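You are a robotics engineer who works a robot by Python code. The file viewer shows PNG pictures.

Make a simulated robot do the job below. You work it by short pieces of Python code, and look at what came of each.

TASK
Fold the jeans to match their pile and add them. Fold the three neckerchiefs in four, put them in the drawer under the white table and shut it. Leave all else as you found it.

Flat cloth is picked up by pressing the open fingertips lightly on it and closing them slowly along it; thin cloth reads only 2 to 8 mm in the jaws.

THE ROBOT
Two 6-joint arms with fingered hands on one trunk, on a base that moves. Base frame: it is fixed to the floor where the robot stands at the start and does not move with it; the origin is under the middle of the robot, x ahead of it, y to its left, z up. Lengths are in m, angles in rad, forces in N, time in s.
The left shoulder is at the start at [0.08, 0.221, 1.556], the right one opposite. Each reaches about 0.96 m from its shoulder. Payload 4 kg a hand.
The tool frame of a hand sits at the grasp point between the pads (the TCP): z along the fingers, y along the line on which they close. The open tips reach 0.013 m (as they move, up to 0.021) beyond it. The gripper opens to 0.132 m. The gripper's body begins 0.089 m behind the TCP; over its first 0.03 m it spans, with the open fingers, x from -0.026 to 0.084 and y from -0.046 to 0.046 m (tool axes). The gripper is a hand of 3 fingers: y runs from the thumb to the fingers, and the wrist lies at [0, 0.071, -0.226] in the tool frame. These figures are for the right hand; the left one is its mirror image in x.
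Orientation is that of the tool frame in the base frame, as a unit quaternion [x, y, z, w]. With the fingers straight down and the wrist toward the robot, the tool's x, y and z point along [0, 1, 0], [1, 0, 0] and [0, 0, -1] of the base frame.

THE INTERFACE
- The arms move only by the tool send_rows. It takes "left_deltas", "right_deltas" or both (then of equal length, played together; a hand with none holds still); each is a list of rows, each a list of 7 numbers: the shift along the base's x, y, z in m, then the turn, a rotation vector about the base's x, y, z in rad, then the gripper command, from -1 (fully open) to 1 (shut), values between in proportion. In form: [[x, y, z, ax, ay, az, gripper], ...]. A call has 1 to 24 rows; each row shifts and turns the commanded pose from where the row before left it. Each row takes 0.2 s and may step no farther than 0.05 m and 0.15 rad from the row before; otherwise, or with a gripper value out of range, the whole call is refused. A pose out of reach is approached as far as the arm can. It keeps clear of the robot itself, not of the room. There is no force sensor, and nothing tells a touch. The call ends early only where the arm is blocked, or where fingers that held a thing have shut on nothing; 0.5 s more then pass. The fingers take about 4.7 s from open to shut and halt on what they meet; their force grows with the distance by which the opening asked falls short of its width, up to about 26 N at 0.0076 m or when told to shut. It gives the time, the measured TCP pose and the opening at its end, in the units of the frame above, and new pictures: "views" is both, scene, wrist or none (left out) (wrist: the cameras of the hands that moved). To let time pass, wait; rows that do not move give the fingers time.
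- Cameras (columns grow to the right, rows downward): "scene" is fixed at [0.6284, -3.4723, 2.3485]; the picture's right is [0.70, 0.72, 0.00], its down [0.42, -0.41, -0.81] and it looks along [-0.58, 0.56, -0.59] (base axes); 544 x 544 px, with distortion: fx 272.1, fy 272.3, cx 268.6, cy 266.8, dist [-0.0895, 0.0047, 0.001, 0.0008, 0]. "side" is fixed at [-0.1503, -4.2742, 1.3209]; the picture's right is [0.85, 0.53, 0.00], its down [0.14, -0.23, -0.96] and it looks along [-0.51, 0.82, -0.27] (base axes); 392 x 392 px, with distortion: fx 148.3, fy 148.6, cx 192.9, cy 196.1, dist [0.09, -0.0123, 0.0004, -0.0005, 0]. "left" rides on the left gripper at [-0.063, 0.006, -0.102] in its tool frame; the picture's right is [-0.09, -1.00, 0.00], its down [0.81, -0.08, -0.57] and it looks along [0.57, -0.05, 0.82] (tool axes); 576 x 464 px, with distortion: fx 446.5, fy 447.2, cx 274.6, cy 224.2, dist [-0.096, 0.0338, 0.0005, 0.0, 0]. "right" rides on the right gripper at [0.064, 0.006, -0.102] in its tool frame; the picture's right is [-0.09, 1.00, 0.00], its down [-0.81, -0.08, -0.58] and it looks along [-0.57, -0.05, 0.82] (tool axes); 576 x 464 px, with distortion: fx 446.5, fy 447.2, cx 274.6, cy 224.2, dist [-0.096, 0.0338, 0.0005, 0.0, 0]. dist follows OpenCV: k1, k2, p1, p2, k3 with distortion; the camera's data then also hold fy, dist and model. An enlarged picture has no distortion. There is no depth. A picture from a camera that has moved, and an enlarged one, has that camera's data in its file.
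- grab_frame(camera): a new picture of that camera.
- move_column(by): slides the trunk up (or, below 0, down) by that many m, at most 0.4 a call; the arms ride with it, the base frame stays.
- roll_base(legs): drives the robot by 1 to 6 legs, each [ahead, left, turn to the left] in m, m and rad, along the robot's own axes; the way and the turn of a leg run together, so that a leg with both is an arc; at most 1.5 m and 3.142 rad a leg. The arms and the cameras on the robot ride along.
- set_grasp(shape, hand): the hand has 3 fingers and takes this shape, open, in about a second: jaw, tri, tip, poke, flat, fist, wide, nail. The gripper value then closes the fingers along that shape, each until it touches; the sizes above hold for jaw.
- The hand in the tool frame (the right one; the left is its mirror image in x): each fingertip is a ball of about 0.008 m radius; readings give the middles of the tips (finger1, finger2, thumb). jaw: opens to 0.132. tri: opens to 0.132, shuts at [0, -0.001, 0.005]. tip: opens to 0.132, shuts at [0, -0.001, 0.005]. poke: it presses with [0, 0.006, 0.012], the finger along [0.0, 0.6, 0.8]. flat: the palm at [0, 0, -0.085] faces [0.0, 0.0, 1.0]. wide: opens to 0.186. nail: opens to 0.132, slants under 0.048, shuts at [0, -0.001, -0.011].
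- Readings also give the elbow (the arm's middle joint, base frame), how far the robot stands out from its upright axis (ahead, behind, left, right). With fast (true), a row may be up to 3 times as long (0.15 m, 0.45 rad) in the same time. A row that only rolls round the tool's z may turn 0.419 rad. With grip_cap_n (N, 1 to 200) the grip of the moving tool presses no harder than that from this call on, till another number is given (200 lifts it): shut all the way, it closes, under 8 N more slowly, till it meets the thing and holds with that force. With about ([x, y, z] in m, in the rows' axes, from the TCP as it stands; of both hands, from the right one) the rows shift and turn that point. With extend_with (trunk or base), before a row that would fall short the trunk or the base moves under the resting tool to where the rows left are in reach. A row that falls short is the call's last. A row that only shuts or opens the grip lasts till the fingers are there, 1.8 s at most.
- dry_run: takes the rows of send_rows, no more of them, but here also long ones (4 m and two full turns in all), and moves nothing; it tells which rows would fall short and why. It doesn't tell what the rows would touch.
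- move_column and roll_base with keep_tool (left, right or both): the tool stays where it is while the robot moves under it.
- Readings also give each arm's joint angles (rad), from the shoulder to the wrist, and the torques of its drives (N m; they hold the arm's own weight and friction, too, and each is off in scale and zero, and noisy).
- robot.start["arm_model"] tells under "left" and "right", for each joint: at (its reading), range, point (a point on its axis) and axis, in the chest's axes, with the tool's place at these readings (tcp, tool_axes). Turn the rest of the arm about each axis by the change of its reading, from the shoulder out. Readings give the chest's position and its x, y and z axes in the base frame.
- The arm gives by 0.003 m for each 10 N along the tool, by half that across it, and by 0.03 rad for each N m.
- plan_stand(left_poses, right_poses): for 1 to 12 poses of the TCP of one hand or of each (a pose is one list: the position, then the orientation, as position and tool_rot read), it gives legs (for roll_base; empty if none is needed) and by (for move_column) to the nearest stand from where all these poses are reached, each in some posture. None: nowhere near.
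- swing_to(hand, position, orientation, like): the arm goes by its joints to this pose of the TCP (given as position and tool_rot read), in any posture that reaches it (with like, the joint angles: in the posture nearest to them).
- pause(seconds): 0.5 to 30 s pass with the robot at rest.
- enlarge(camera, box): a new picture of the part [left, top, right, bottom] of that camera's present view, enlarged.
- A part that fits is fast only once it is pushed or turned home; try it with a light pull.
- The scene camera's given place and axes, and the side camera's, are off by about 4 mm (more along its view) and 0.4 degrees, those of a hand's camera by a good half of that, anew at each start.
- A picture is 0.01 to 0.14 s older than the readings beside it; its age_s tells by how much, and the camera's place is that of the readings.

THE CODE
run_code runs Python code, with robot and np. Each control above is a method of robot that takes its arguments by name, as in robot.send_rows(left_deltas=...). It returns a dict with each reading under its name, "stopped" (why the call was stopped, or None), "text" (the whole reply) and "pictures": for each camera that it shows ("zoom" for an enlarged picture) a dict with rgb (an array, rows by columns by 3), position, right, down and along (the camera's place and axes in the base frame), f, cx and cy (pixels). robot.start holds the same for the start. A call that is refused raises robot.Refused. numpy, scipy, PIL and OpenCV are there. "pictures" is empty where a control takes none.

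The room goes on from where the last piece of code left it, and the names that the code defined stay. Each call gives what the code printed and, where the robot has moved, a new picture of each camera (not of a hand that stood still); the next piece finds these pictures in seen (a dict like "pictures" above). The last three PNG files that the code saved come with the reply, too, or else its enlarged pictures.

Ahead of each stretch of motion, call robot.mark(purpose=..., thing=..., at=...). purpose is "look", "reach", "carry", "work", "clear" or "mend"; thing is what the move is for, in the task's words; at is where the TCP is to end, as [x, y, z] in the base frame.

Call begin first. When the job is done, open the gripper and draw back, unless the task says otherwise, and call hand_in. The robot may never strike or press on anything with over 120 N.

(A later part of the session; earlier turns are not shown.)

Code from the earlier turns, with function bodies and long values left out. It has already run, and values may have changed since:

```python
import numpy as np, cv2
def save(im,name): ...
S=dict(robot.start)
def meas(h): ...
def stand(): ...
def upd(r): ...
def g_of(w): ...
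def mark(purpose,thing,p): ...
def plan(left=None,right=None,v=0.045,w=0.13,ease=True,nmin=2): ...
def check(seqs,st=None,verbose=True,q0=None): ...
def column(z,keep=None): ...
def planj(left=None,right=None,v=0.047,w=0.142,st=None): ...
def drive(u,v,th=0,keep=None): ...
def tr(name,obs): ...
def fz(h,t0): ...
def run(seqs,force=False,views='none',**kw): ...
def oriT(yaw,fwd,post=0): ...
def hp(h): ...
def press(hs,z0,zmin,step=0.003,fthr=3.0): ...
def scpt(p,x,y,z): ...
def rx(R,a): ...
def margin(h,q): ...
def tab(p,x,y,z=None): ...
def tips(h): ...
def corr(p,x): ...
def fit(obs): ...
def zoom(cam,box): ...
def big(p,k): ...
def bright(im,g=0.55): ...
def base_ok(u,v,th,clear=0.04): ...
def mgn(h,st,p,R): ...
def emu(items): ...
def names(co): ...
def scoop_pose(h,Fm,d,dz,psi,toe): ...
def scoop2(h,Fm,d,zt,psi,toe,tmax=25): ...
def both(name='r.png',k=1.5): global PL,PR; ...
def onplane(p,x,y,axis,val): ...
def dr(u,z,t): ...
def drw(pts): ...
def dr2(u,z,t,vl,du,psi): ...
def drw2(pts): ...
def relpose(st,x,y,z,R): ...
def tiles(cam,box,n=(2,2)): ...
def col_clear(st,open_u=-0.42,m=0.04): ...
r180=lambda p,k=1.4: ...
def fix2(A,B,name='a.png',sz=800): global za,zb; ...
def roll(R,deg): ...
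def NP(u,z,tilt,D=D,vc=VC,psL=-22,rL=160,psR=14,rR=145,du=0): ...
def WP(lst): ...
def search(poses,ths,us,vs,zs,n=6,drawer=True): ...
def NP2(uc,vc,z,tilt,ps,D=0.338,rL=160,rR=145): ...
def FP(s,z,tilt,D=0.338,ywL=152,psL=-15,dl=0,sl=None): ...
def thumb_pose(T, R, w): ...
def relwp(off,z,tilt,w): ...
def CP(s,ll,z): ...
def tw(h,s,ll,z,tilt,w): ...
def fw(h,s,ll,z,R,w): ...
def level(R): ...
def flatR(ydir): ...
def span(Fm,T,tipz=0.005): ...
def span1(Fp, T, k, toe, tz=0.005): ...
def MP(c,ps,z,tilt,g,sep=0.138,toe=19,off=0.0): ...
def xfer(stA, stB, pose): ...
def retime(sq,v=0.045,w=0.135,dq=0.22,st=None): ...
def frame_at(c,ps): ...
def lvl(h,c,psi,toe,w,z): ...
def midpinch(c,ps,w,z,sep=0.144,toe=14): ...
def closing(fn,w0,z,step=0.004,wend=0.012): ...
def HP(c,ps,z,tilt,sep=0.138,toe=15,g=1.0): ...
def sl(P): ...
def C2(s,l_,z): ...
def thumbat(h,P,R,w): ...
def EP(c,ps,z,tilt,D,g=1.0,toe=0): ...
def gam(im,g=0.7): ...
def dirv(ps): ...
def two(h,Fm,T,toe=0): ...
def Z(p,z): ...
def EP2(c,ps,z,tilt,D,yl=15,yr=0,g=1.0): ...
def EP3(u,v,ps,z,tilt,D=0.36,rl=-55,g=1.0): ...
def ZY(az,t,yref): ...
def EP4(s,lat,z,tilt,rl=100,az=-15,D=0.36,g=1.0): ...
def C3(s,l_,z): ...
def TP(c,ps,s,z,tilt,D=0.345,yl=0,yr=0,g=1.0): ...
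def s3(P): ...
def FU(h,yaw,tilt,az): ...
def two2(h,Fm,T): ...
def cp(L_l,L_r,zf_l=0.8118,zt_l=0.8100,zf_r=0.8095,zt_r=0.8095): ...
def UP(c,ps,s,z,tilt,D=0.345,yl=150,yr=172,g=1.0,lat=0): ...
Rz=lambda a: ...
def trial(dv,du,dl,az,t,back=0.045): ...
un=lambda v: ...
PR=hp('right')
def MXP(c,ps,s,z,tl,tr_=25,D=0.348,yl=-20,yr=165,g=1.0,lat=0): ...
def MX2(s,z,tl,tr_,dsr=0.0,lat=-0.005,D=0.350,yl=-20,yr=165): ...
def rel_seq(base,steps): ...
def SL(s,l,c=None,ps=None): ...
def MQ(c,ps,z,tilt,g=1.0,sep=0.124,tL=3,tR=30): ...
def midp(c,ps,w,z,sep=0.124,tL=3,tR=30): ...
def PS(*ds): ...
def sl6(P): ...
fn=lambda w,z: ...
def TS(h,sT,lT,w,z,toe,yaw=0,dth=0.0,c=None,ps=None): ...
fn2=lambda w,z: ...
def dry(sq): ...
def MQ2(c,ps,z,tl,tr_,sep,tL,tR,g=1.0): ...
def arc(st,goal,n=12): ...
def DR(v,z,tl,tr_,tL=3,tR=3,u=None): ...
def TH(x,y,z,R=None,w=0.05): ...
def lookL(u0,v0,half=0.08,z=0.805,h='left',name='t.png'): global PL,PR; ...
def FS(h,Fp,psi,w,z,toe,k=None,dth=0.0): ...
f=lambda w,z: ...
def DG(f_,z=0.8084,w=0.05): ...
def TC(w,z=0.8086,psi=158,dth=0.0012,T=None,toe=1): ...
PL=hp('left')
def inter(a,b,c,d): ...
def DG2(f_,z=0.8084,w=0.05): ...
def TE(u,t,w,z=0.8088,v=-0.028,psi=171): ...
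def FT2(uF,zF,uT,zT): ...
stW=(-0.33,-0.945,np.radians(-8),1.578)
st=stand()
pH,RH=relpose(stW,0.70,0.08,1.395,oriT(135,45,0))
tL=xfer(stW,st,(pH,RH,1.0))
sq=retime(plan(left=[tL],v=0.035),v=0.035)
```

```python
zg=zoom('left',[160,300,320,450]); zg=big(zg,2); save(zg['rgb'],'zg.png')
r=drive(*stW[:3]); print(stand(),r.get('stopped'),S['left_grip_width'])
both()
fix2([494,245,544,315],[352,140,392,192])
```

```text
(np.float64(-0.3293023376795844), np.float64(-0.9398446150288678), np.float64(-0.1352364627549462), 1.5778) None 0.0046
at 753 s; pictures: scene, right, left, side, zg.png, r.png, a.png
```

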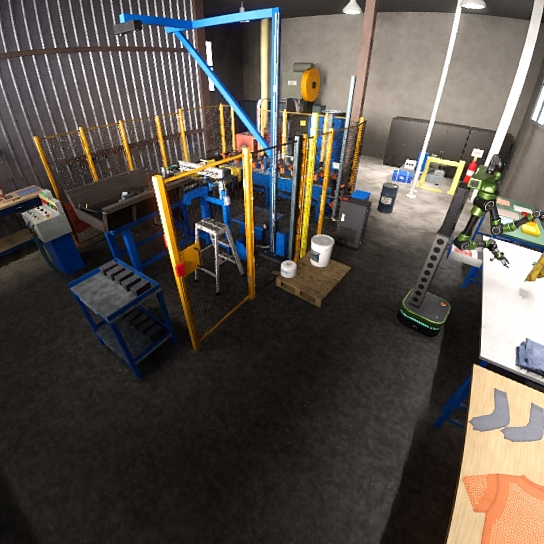

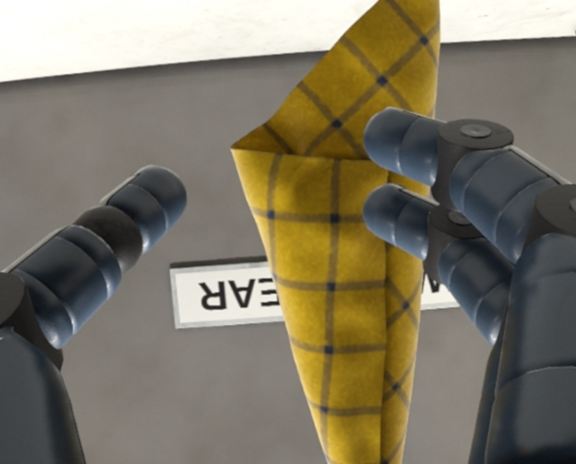

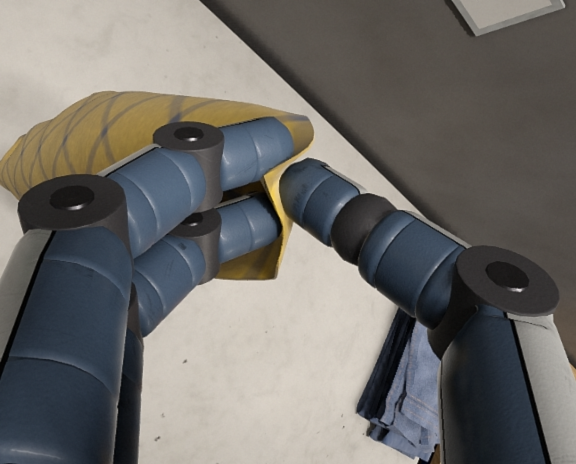

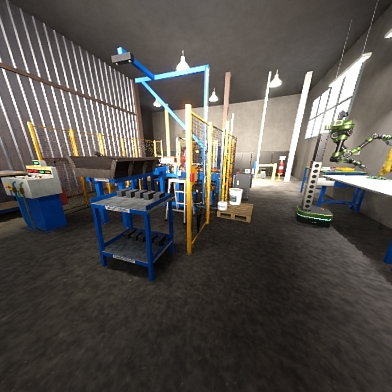

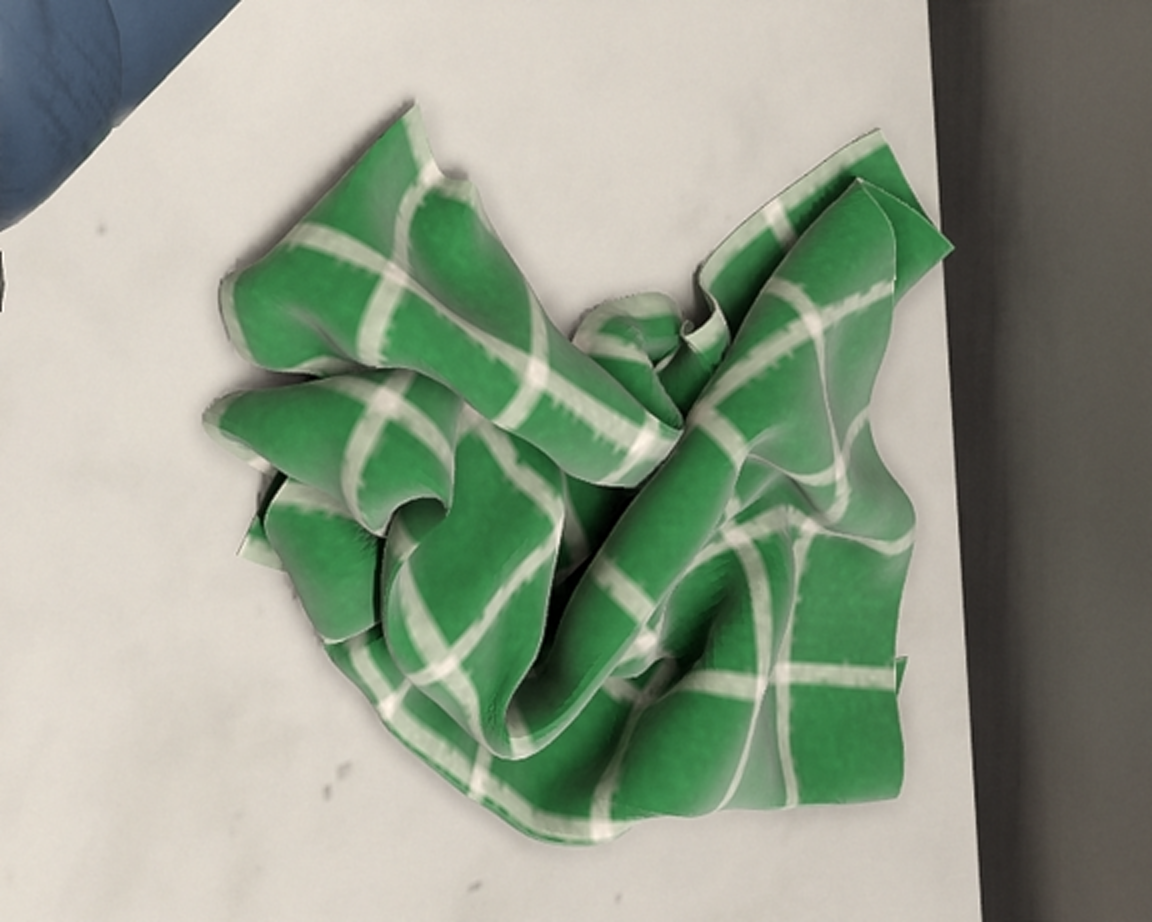

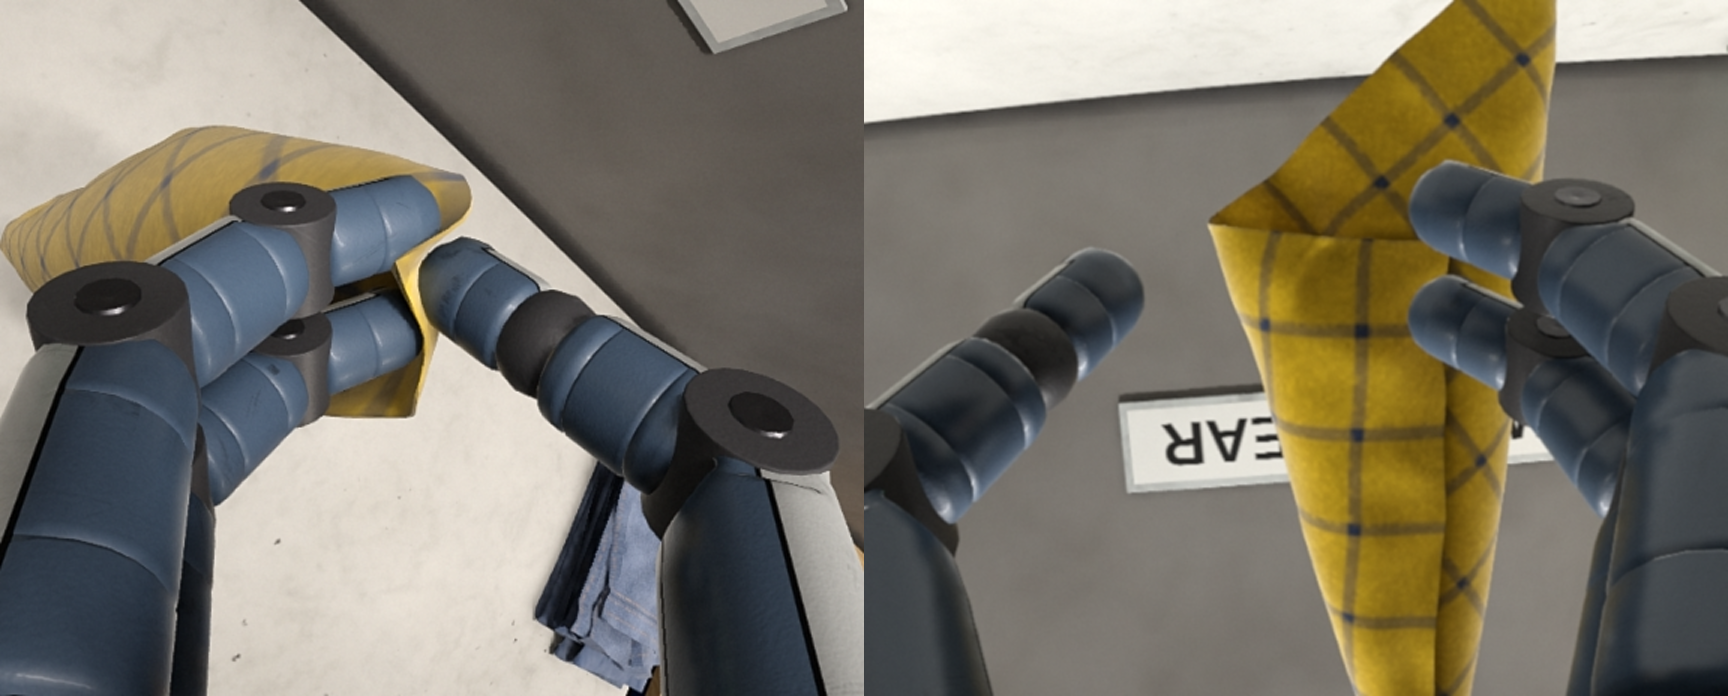

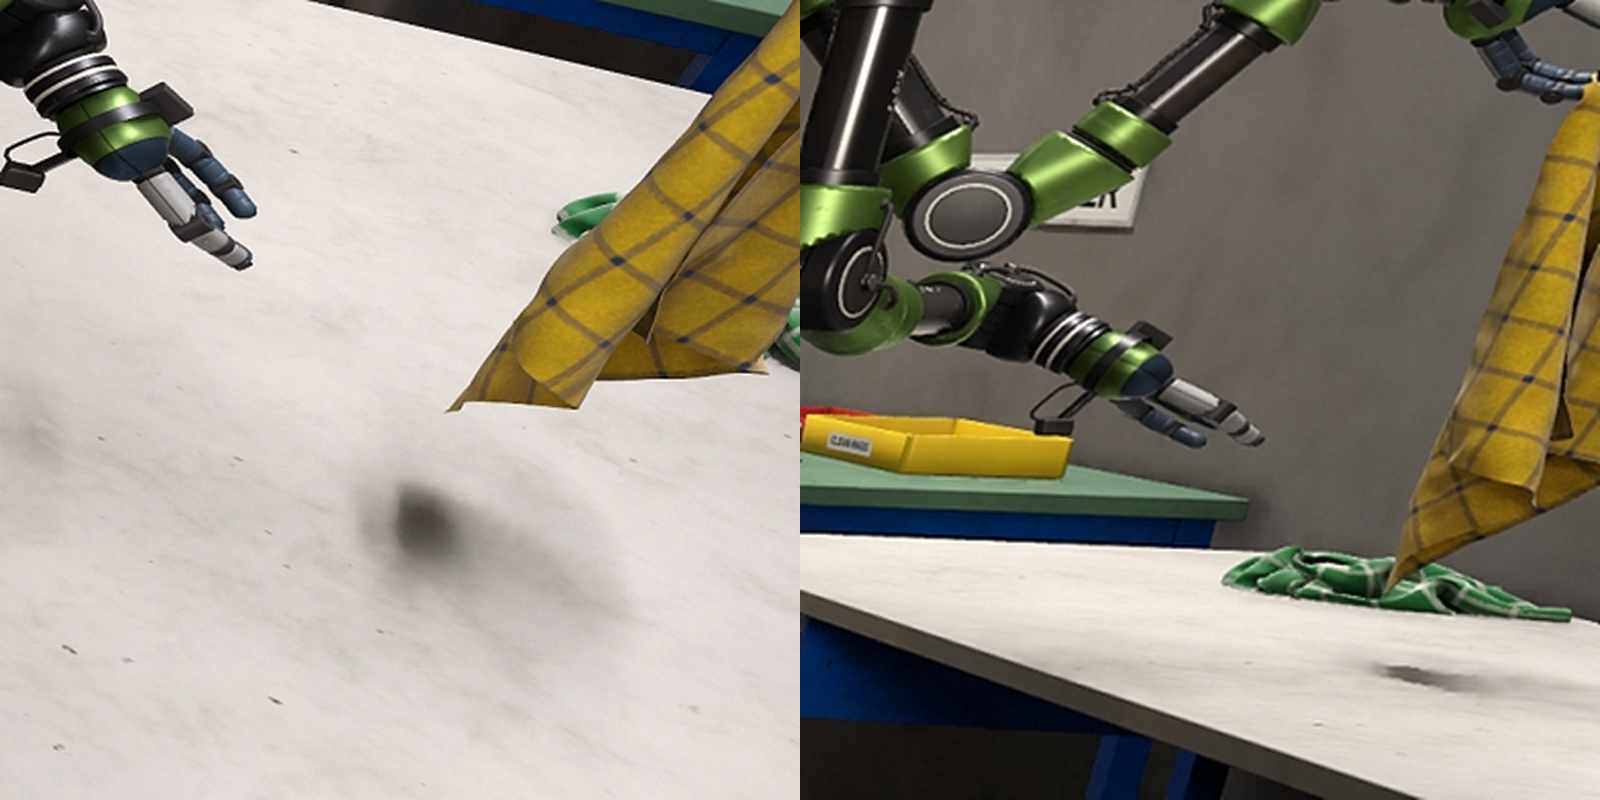

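```python
z2=zoom('scene',[518,258,544,284]); z2=big(z2,900/z2['rgb'].shape[0])
z3=zoom('side',[376,160,392,176]); z3=big(z3,900/z3['rgb'].shape[0])
z1=zoom('right',[210,30,470,240]); z1=big(z1,900/z1['rgb'].shape[0])
g=lambda p,k=0.7: np.clip((p['rgb']/255.)**k*255,0,255).astype(np.uint8)
save(np.hstack([g(z2),g(z3)]),'z2.png'); save(g(z1),'z1.png')
print(meas('left')[0])
```

```text
[ 0.37569643 -0.96149742  1.3934    ]
at 755 s; pictures: z2.png, z1.png
```

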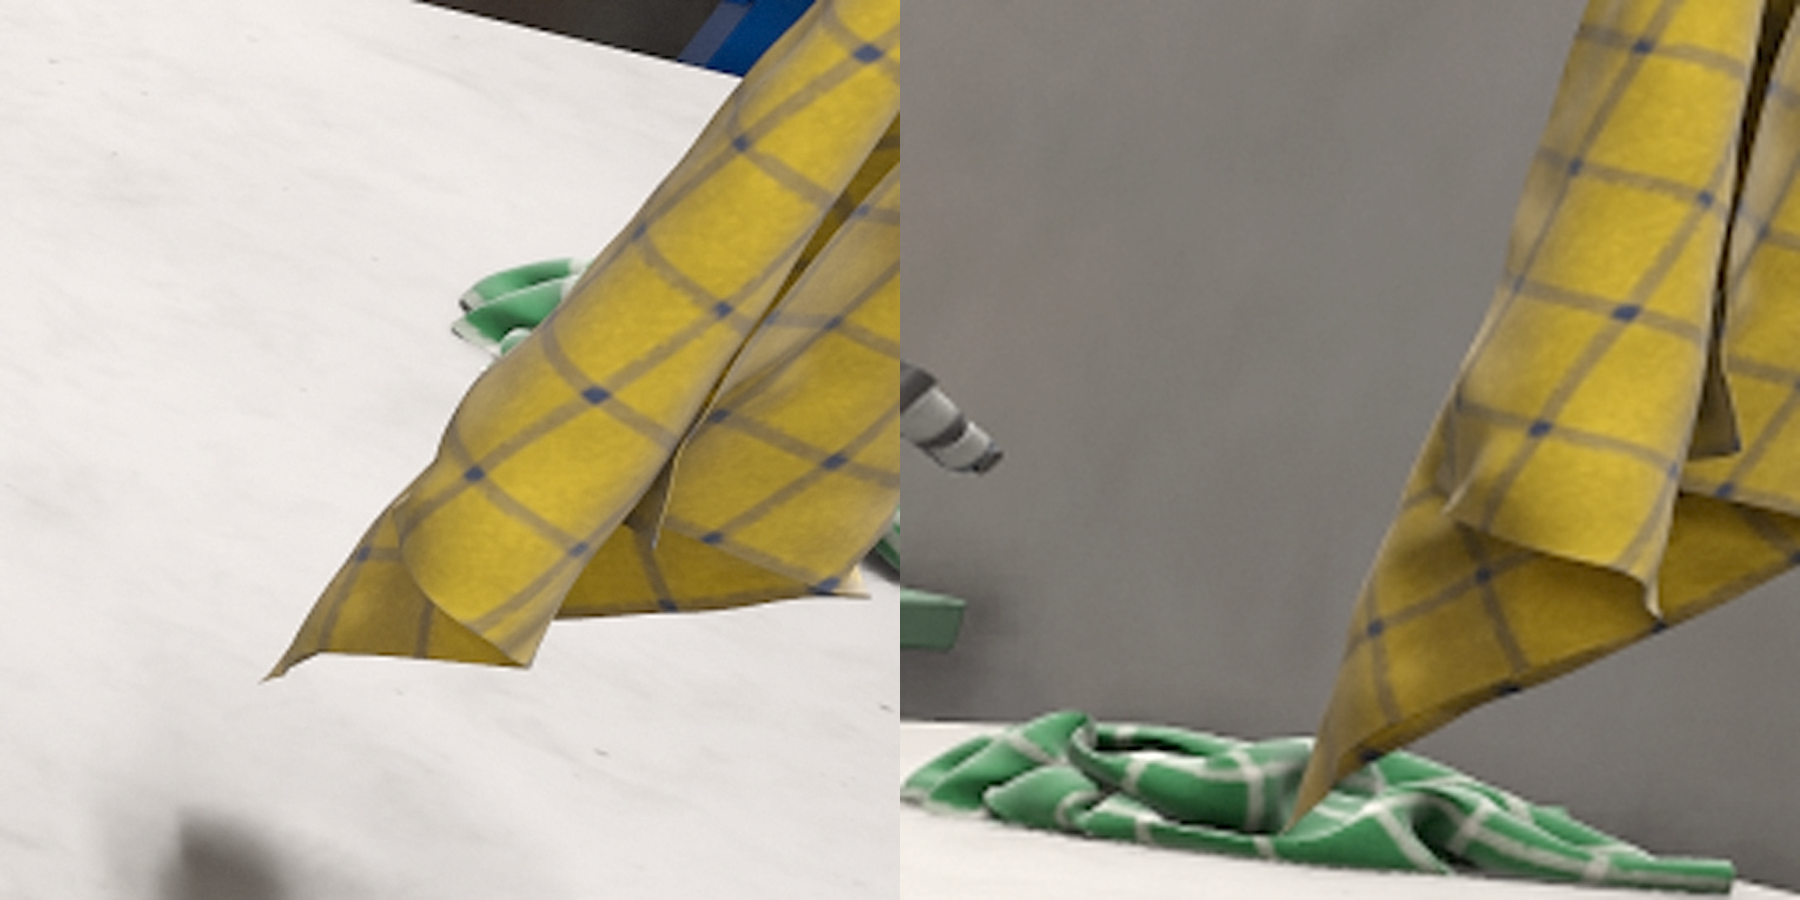

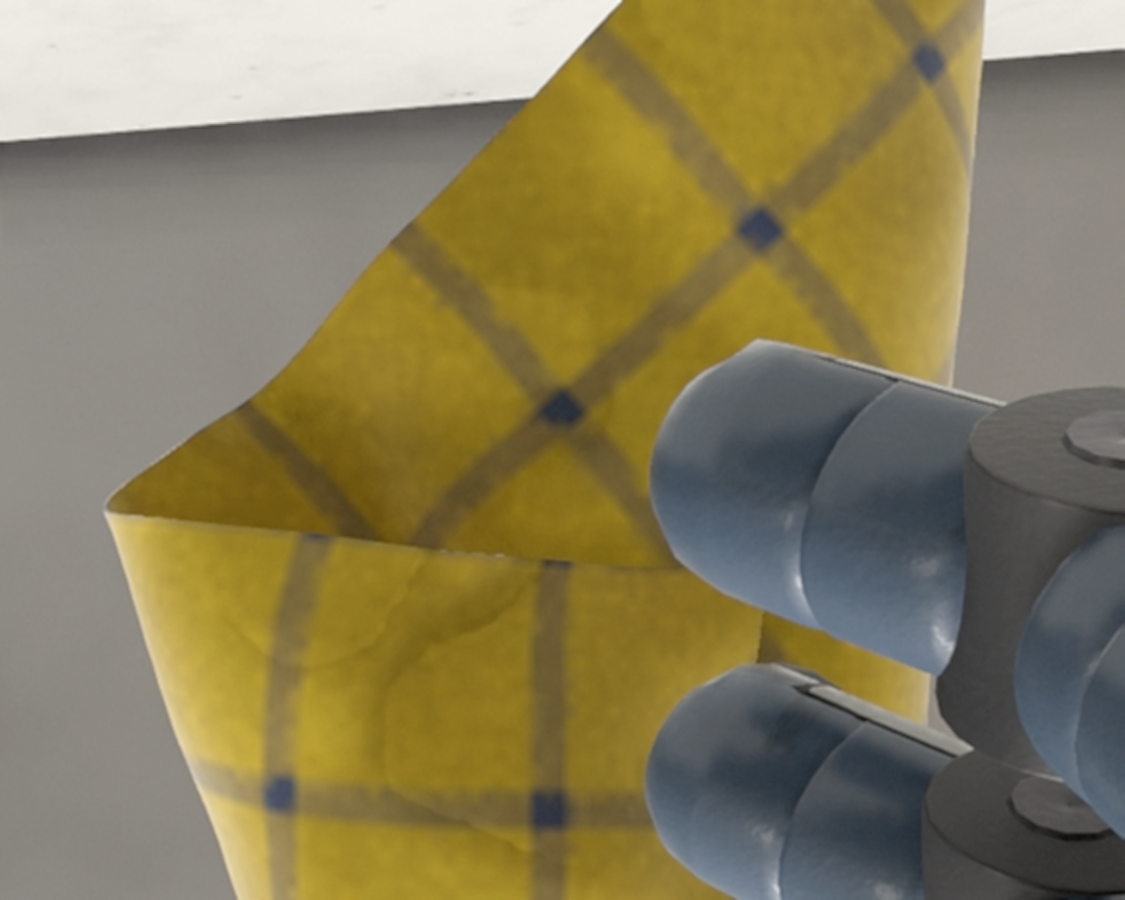

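```python
K2=tr('cornerA',[(z2,657,548),(z3,838,453)])
tr('A up1',[(z2,678,455),(z3,823,360)])
tr('A low bend',[(z2,622,523),(z3,785,460)])
tr('A dot(712,538)',[(z2,712,538),(z3,826,491)])
tr('fold1 bottom',[(z2,530,667),(z3,757,615),(z1,106,513)])
tr('dot1',[(z2,475,473),(z3,640,428),(z1,281,793)])
tr('dot1b',[(z2,578,549),(z3,773,470)])
tr('dot1c',[(z2,596,396),(z3,726,312)])
K1=tr('cornerB',[(z2,408,490),(z3,545,513),(z1,764,573)])
tr('bottom stripe1',[(z2,398,520),(z3,555,515),(z1,555,563)])
tr('bottom stripe2',[(z2,405,560),(z3,582,533),(z1,318,537)])
tr('tip',[(z2,260,683),(z3,385,830)])
tr('body dot',[(z2,362,554),(z3,475,628),(z1,761,229)])
tr('body dot2',[(z3,583,575),(z1,562,408)])
```

```text
cornerA [ 0.3917 -1.0406  1.0569] [0.0007, 0.0007]
A up1 [ 0.3813 -1.0326  1.0944] [0.0018, 0.0018]
A low bend [ 0.3867 -1.0192  1.0525] [0.0023, 0.0023]
A dot(712,538) [ 0.4284 -0.9759  1.0362] [0.0015, 0.0015]
fold1 bottom [ 0.3735 -1.0638  0.9999] [0.003, 0.0088, 0.0063]
dot1 [ 0.3315 -1.034   1.0637] [0.0021, 0.001, 0.0022]
dot1b [ 0.37   -1.046   1.0498] [0.001, 0.001]
dot1c [ 0.3456 -1.0363  1.1128] [0.0007, 0.0007]
cornerB [ 0.349  -0.951   1.0208] [0.0106, 0.0071, 0.0105]
bottom stripe1 [ 0.3373 -0.9874  1.0212] [0.0071, 0.0033, 0.0055]
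bottom stripe2 [ 0.3314 -1.0254  1.0178] [0.0027, 0.0022, 0.0007]
tip [ 0.3648 -0.8988  0.8753] [0.0011, 0.0011]
body dot [ 0.3504 -0.9409  0.9694] [0.0017, 0.0012, 0.0014]
body dot2 [ 0.3608 -0.9773  0.9962] [0.0011, 0.0011]
at 755 s; pictures: none, as the robot has not moved
```

```python
st=stand()
for yaw in (75,55,35,10,-20):
    print(yaw,[round(float(mgn('left',st,*relpose(st,0.70,0.06,1.385,oriT(yaw,t,0)))[0]),2) for t in (45,55,65,75,88)])
tg=relpose(st,0.70,0.06,1.385,oriT(60,68,0))+(1.0,)
sq=retime(plan(left=[tg],w=0.11),w=0.11); check(sq); print(dry(sq))
```

```text
75 [0.2, 0.35, 0.52, 0.5, 0.52]
55 [-0.01, 0.12, 0.29, 0.49, 0.5]
35 [-0.2, -0.07, 0.1, 0.3, 0.5]
10 [-0.37, -0.23, -0.06, 0.14, 0.45]
-20 [-0.4, -0.26, -0.09, 0.11, 0.39]
check left rows 14 margin 0.41 at row 13 joint 4 wrist 1.20 elbow z 1.26 dq 0.11 q_end [-0.23  0.44  2.04  0.42 -1.6   1.12]
[]
at 755 s; pictures: scene, side
```

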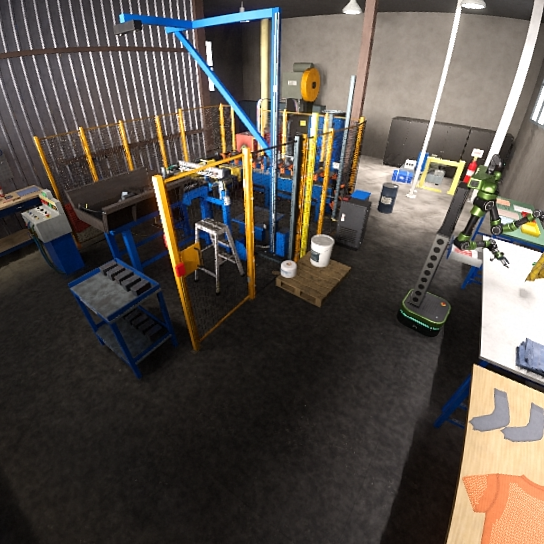

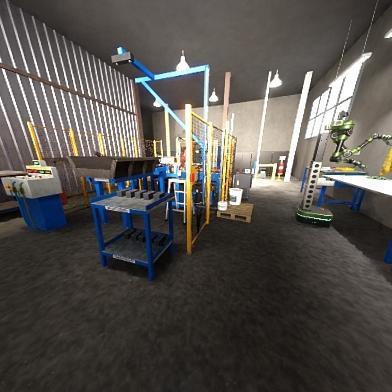

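```python
mark('reach','yellow neckerchief',tg[0])
r=run(sq,grip_cap_n=12)
upd(robot.pause(seconds=0.8))
def look3(sb=[518,258,544,284],db=[376,160,392,176],rb=[170,20,450,245]):
    global z1,z2,z3,PR,PL
    z2=zoom('scene',sb); z2=big(z2,900/z2['rgb'].shape[0])
    z3=zoom('side',db); z3=big(z3,900/z3['rgb'].shape[0])
    z1=zoom('right',rb); z1=big(z1,900/z1['rgb'].shape[0]); PR=hp('right'); PL=hp('left')
    save(np.hstack([g(z2),g(z3)]),'z2.png'); save(g(z1),'z1.png')
g=lambda p,k=0.7: np.clip((p['rgb']/255.)**k*255,0,255).astype(np.uint8)
look3(); print(S['left_grip_width'])
```

```text
0.0044
at 760 s; pictures: scene, left, side, z2.png, z1.png
```

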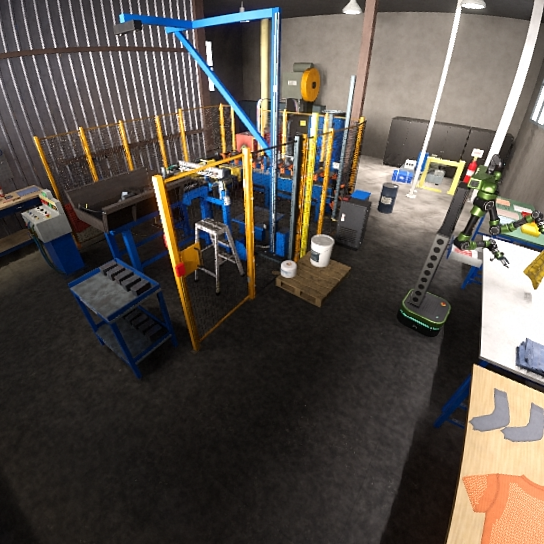

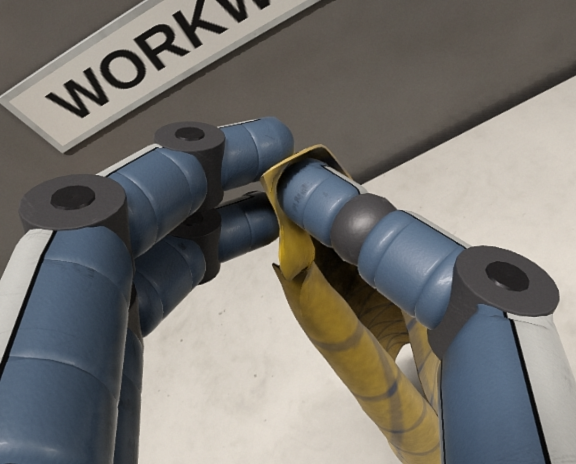

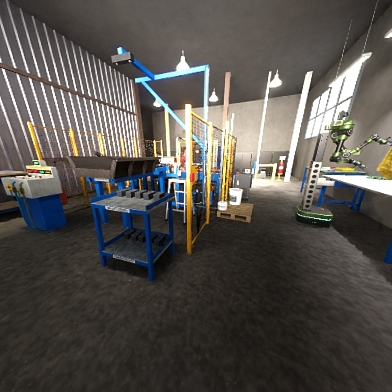

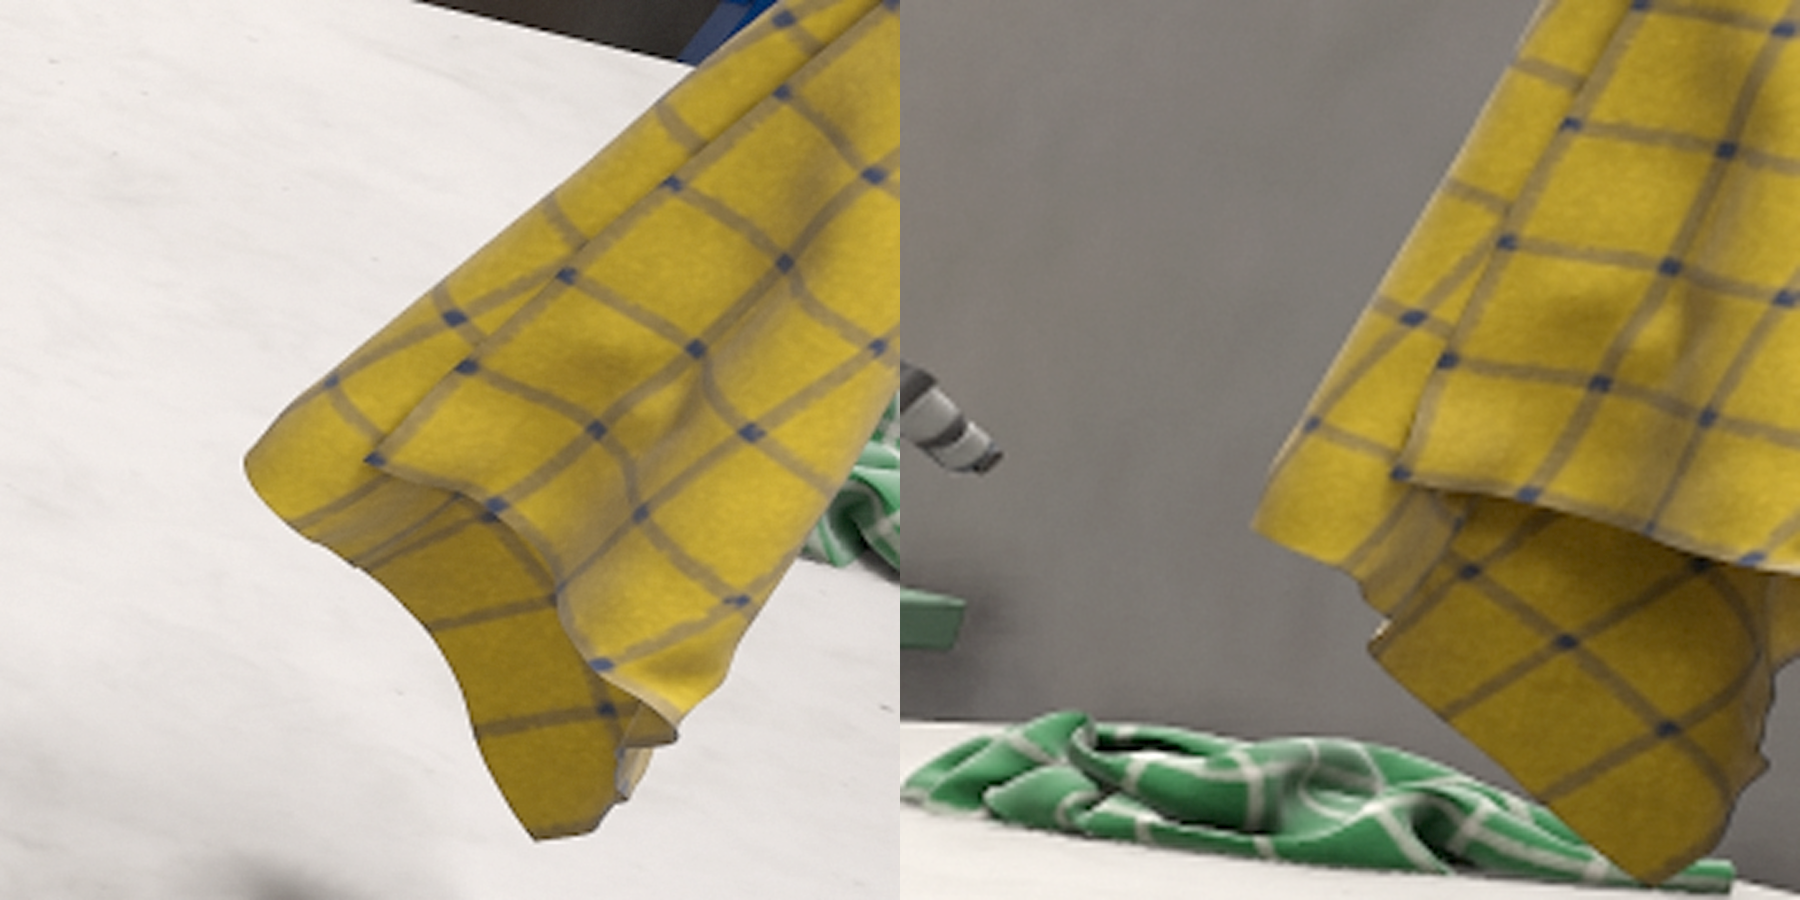

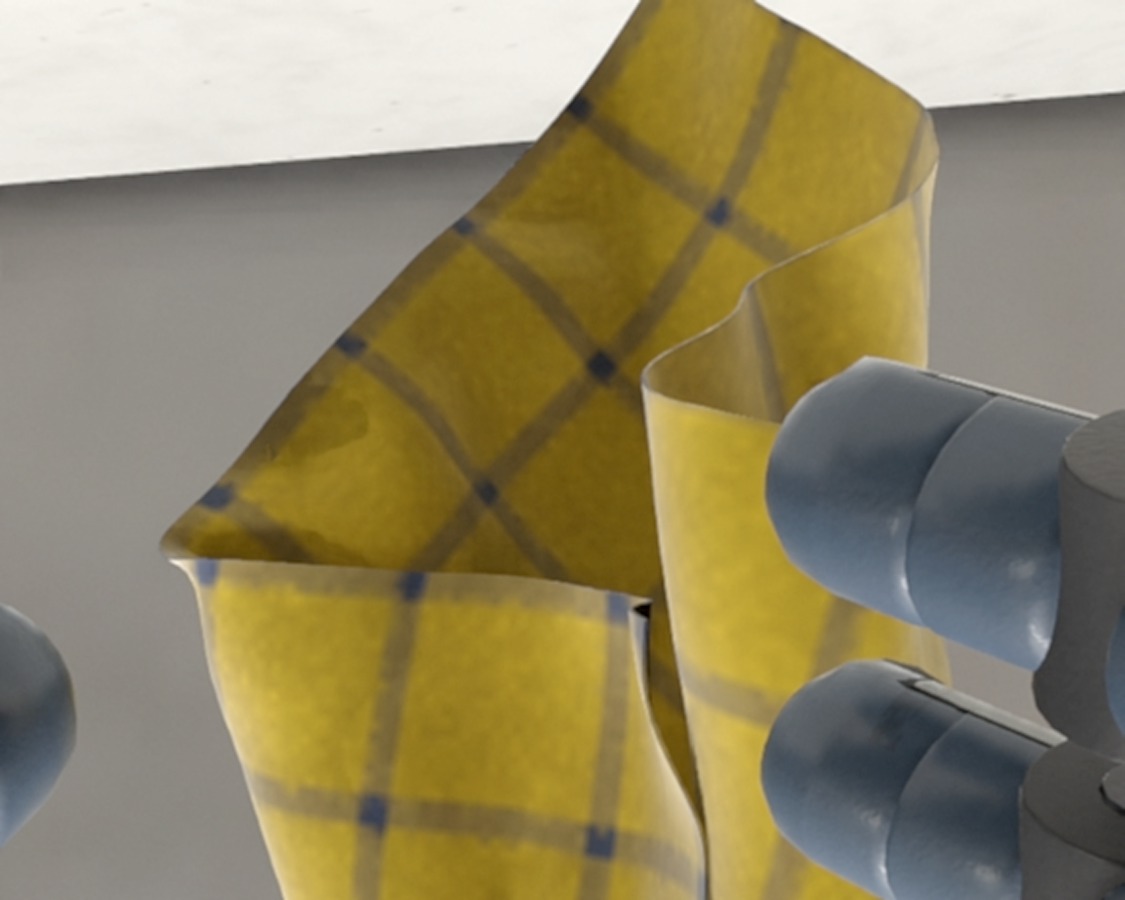

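```python
K=tr('cornerA',[(z2,366,460),(z3,493,477),(z1,650,604)])
tr('cornerA fixed',[(z2,366,460),(z3,493,477)])
E2=tr('low dot',[(z2,494,508),(z3,628,498),(z1,620,597)])
E1=tr('up dot',[(z2,460,364),(z3,540,358)])
tr('up dot r',[(z2,460,364),(z3,540,358),(z1,700,830)])
tr('mid up',[(z2,408,410),(z3,518,420)])
tr('inner dot',[(z2,597,429),(z3,700,383),(z1,600,842)])
tr('low dot2',[(z2,560,588),(z3,750,527),(z1,412,585)])
tr('fold1 near',[(z2,245,462),(z3,352,527)])
tr('fold1 stripe',[(z2,302,527),(z3,445,565)])
tr('fold1 dot',[(z2,454,318),(z3,513,318)])
tr('fold1 dot2',[(z2,330,383),(z3,412,425)])
tr('fold1 side',[(z2,302,527),(z3,445,565),(z1,645,385)])
```

```text
cornerA [ 0.3136 -0.9917  1.0369] [0.0017, 0.0019, 0.0033]
cornerA fixed [ 0.3128 -0.9933  1.0391] [0.0006, 0.0006]
low dot [ 0.3584 -0.9921  1.031 ] [0.0016, 0.0009, 0.0019]
up dot [ 0.3202 -0.986   1.0887] [0.0004, 0.0004]
up dot r [ 0.3226 -0.9827  1.083 ] [0.0042, 0.0053, 0.0092]
mid up [ 0.316  -0.9896  1.0635] [0.0018, 0.0018]
inner dot [ 0.3662 -0.9987  1.0801] [0.0018, 0.0006, 0.0021]
low dot2 [ 0.3772 -1.0332  1.0239] [0.0013, 0.0008, 0.002]
fold1 near [ 0.2862 -0.9702  1.0135] [0.0008, 0.0008]
fold1 stripe [ 0.3097 -0.9895  1.0004] [0.0008, 0.0008]
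fold1 dot [ 0.3114 -0.9789  1.1047] [0.0005, 0.0005]
fold1 dot2 [ 0.2942 -0.9701  1.0582] [0.0005, 0.0005]
fold1 side [ 0.3092 -0.9905  0.9994] [0.0013, 0.0016, 0.0024]
at 760 s; pictures: none, as the robot has not moved
```

```python
Rg=oriT(90,72,20); wg=0.03
def FP(x,y,z,R=None,w=None):
    R=Rg if R is None else R; w=wg if w is None else w
    return (np.array([x,y,z])-R@np.array([0,w/2+0.008,0.005]),R,g_of(w))
pth=[FP(0.255,-1.018,1.064),FP(0.288,-1.006,1.056),FP(0.298,-0.996,1.054),FP(0.300,-0.974,1.054)]
sq=plan(right=pth,v=[0.035,0.02,0.01,0.008]); check(sq); print(dry(sq))
mark('reach','yellow neckerchief',FP(0.332,-0.978,1.053)[0])
r=run(sq,grip_cap_n=12)
look3(rb=[130,60,450,320])
```

```text
check right rows 11 margin 0.29 at row 0 joint 1 wrist 0.74 elbow z 1.20 dq 0.21 q_end [-0.57  0.05  1.39 -1.36 -0.8  -0.26]
[]
at 764 s; pictures: scene, right, side, z2.png, z1.png
```

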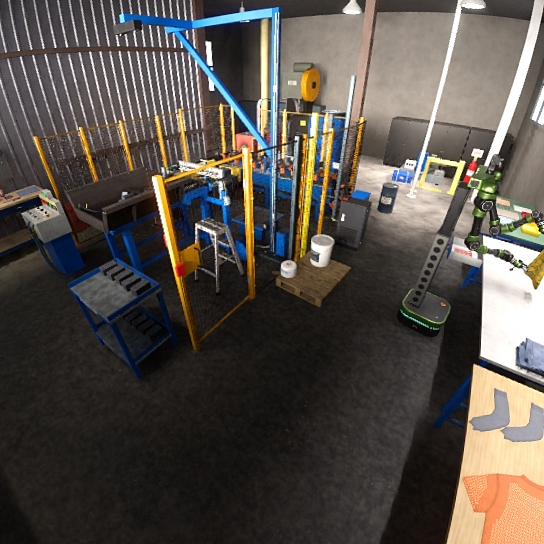

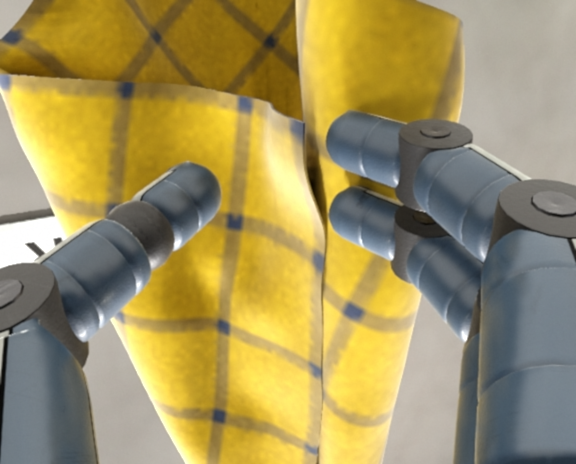

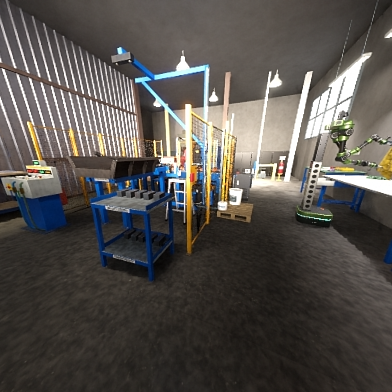

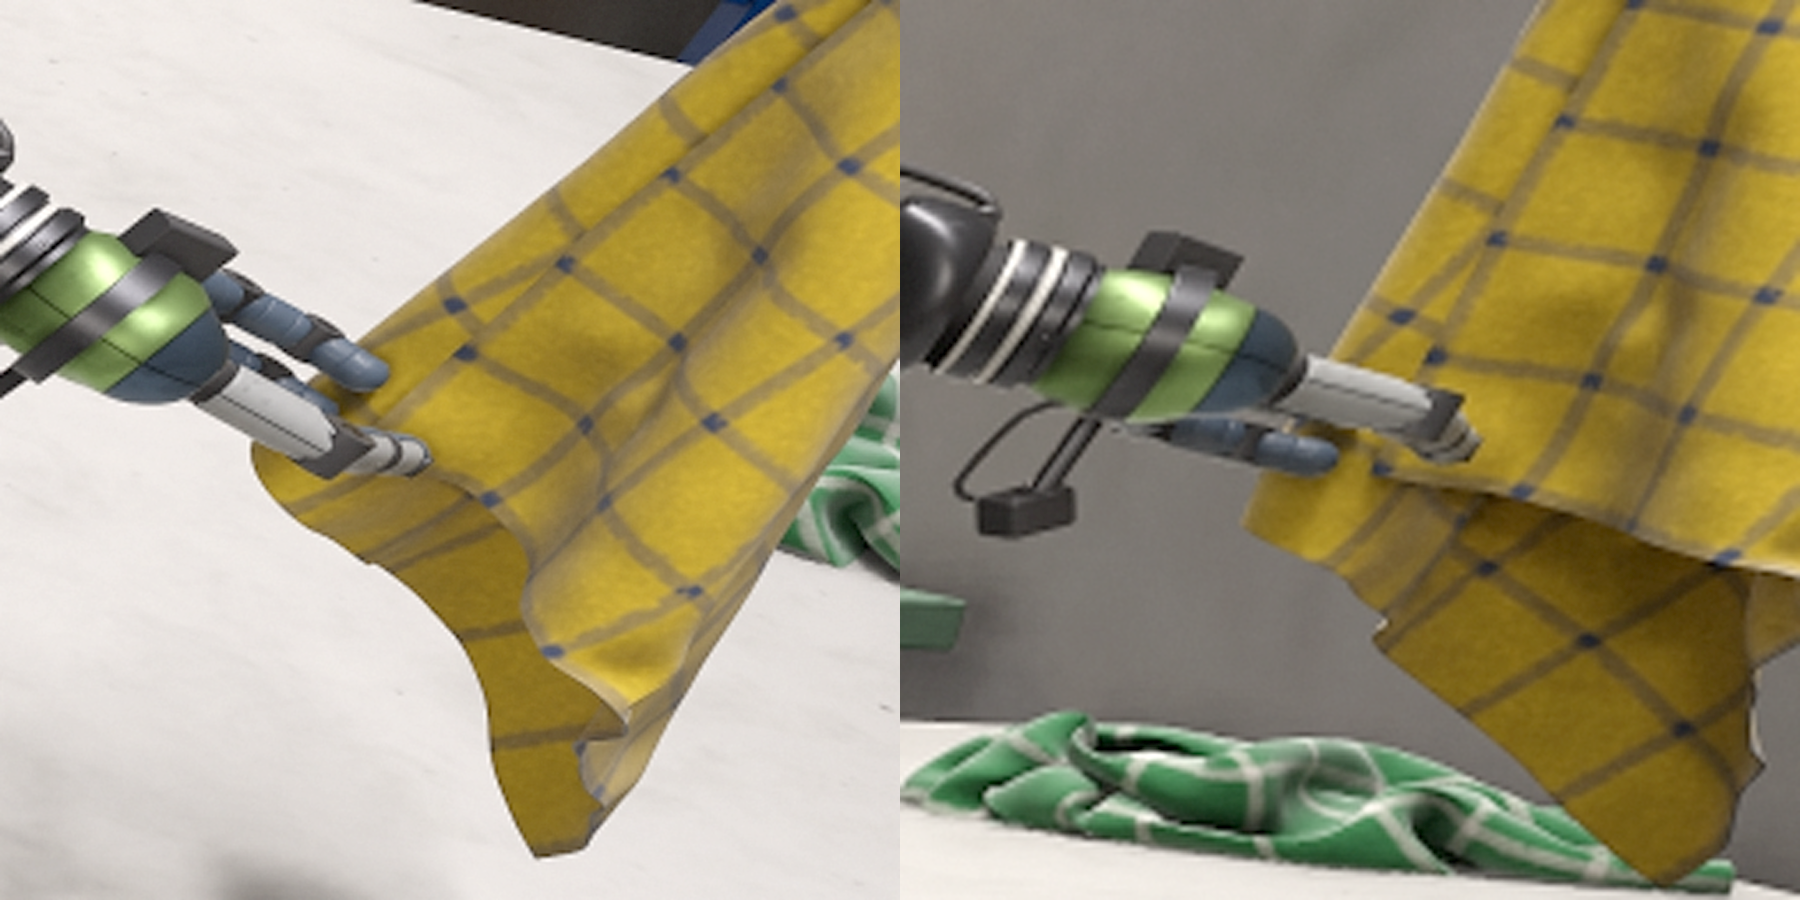

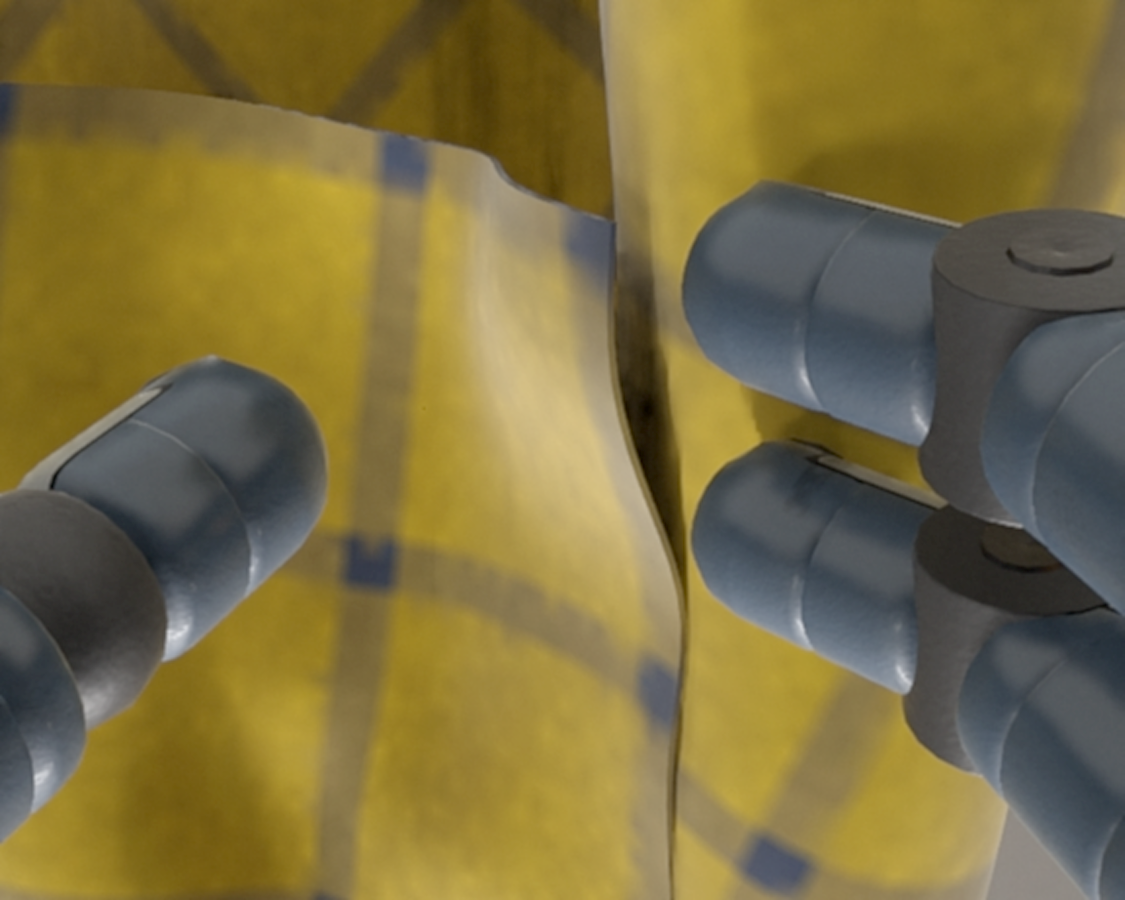

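```python
K=tr('cornerA',[(z3,477,472),(z1,614,222)])
tr('low dot',[(z2,489,500),(z3,622,495),(z1,405,140)])
tr('low dot2',[(z2,530,580),(z3,732,525),(z1,0,90)])
print(np.round(tips('right'),3))
Rg2=oriT(90,72,48)
pth=[FP(0.300,-0.974,1.054,oriT(90,72,34),0.055),FP(0.302,-0.968,1.054,Rg2,0.066),FP(0.309,-0.962,1.054,Rg2,0.07)]
sq=plan(right=pth,v=[0.008,0.008,0.005],w=0.06); check(sq); print(dry(sq))
r=run(sq,grip_cap_n=12)
print(np.round(tips('right'),3))
look3(rb=[130,60,450,320])
```

```text
cornerA [ 0.3144 -0.9819  1.0384] [0.0014, 0.0014]
low dot [ 0.3577 -0.9881  1.0317] [0.0024, 0.0016, 0.0023]
low dot2 [ 0.3711 -1.0296  1.0229] [0.0019, 0.0029, 0.0024]
[[ 0.296 -0.976  1.043]
 [ 0.303 -0.973  1.067]
 [ 0.314 -1.019  1.055]]
check right rows 12 margin 0.54 at row 2 joint 1 wrist 0.10 elbow z 1.21 dq 0.41 q_end [-0.28  0.15  1.28 -0.34 -0.1  -1.43]
[]
[[ 0.305 -0.966  1.043]
 [ 0.31  -0.96   1.065]
 [ 0.372 -1.021  1.055]]
at 768 s; pictures: scene, right, side, z2.png, z1.png
```

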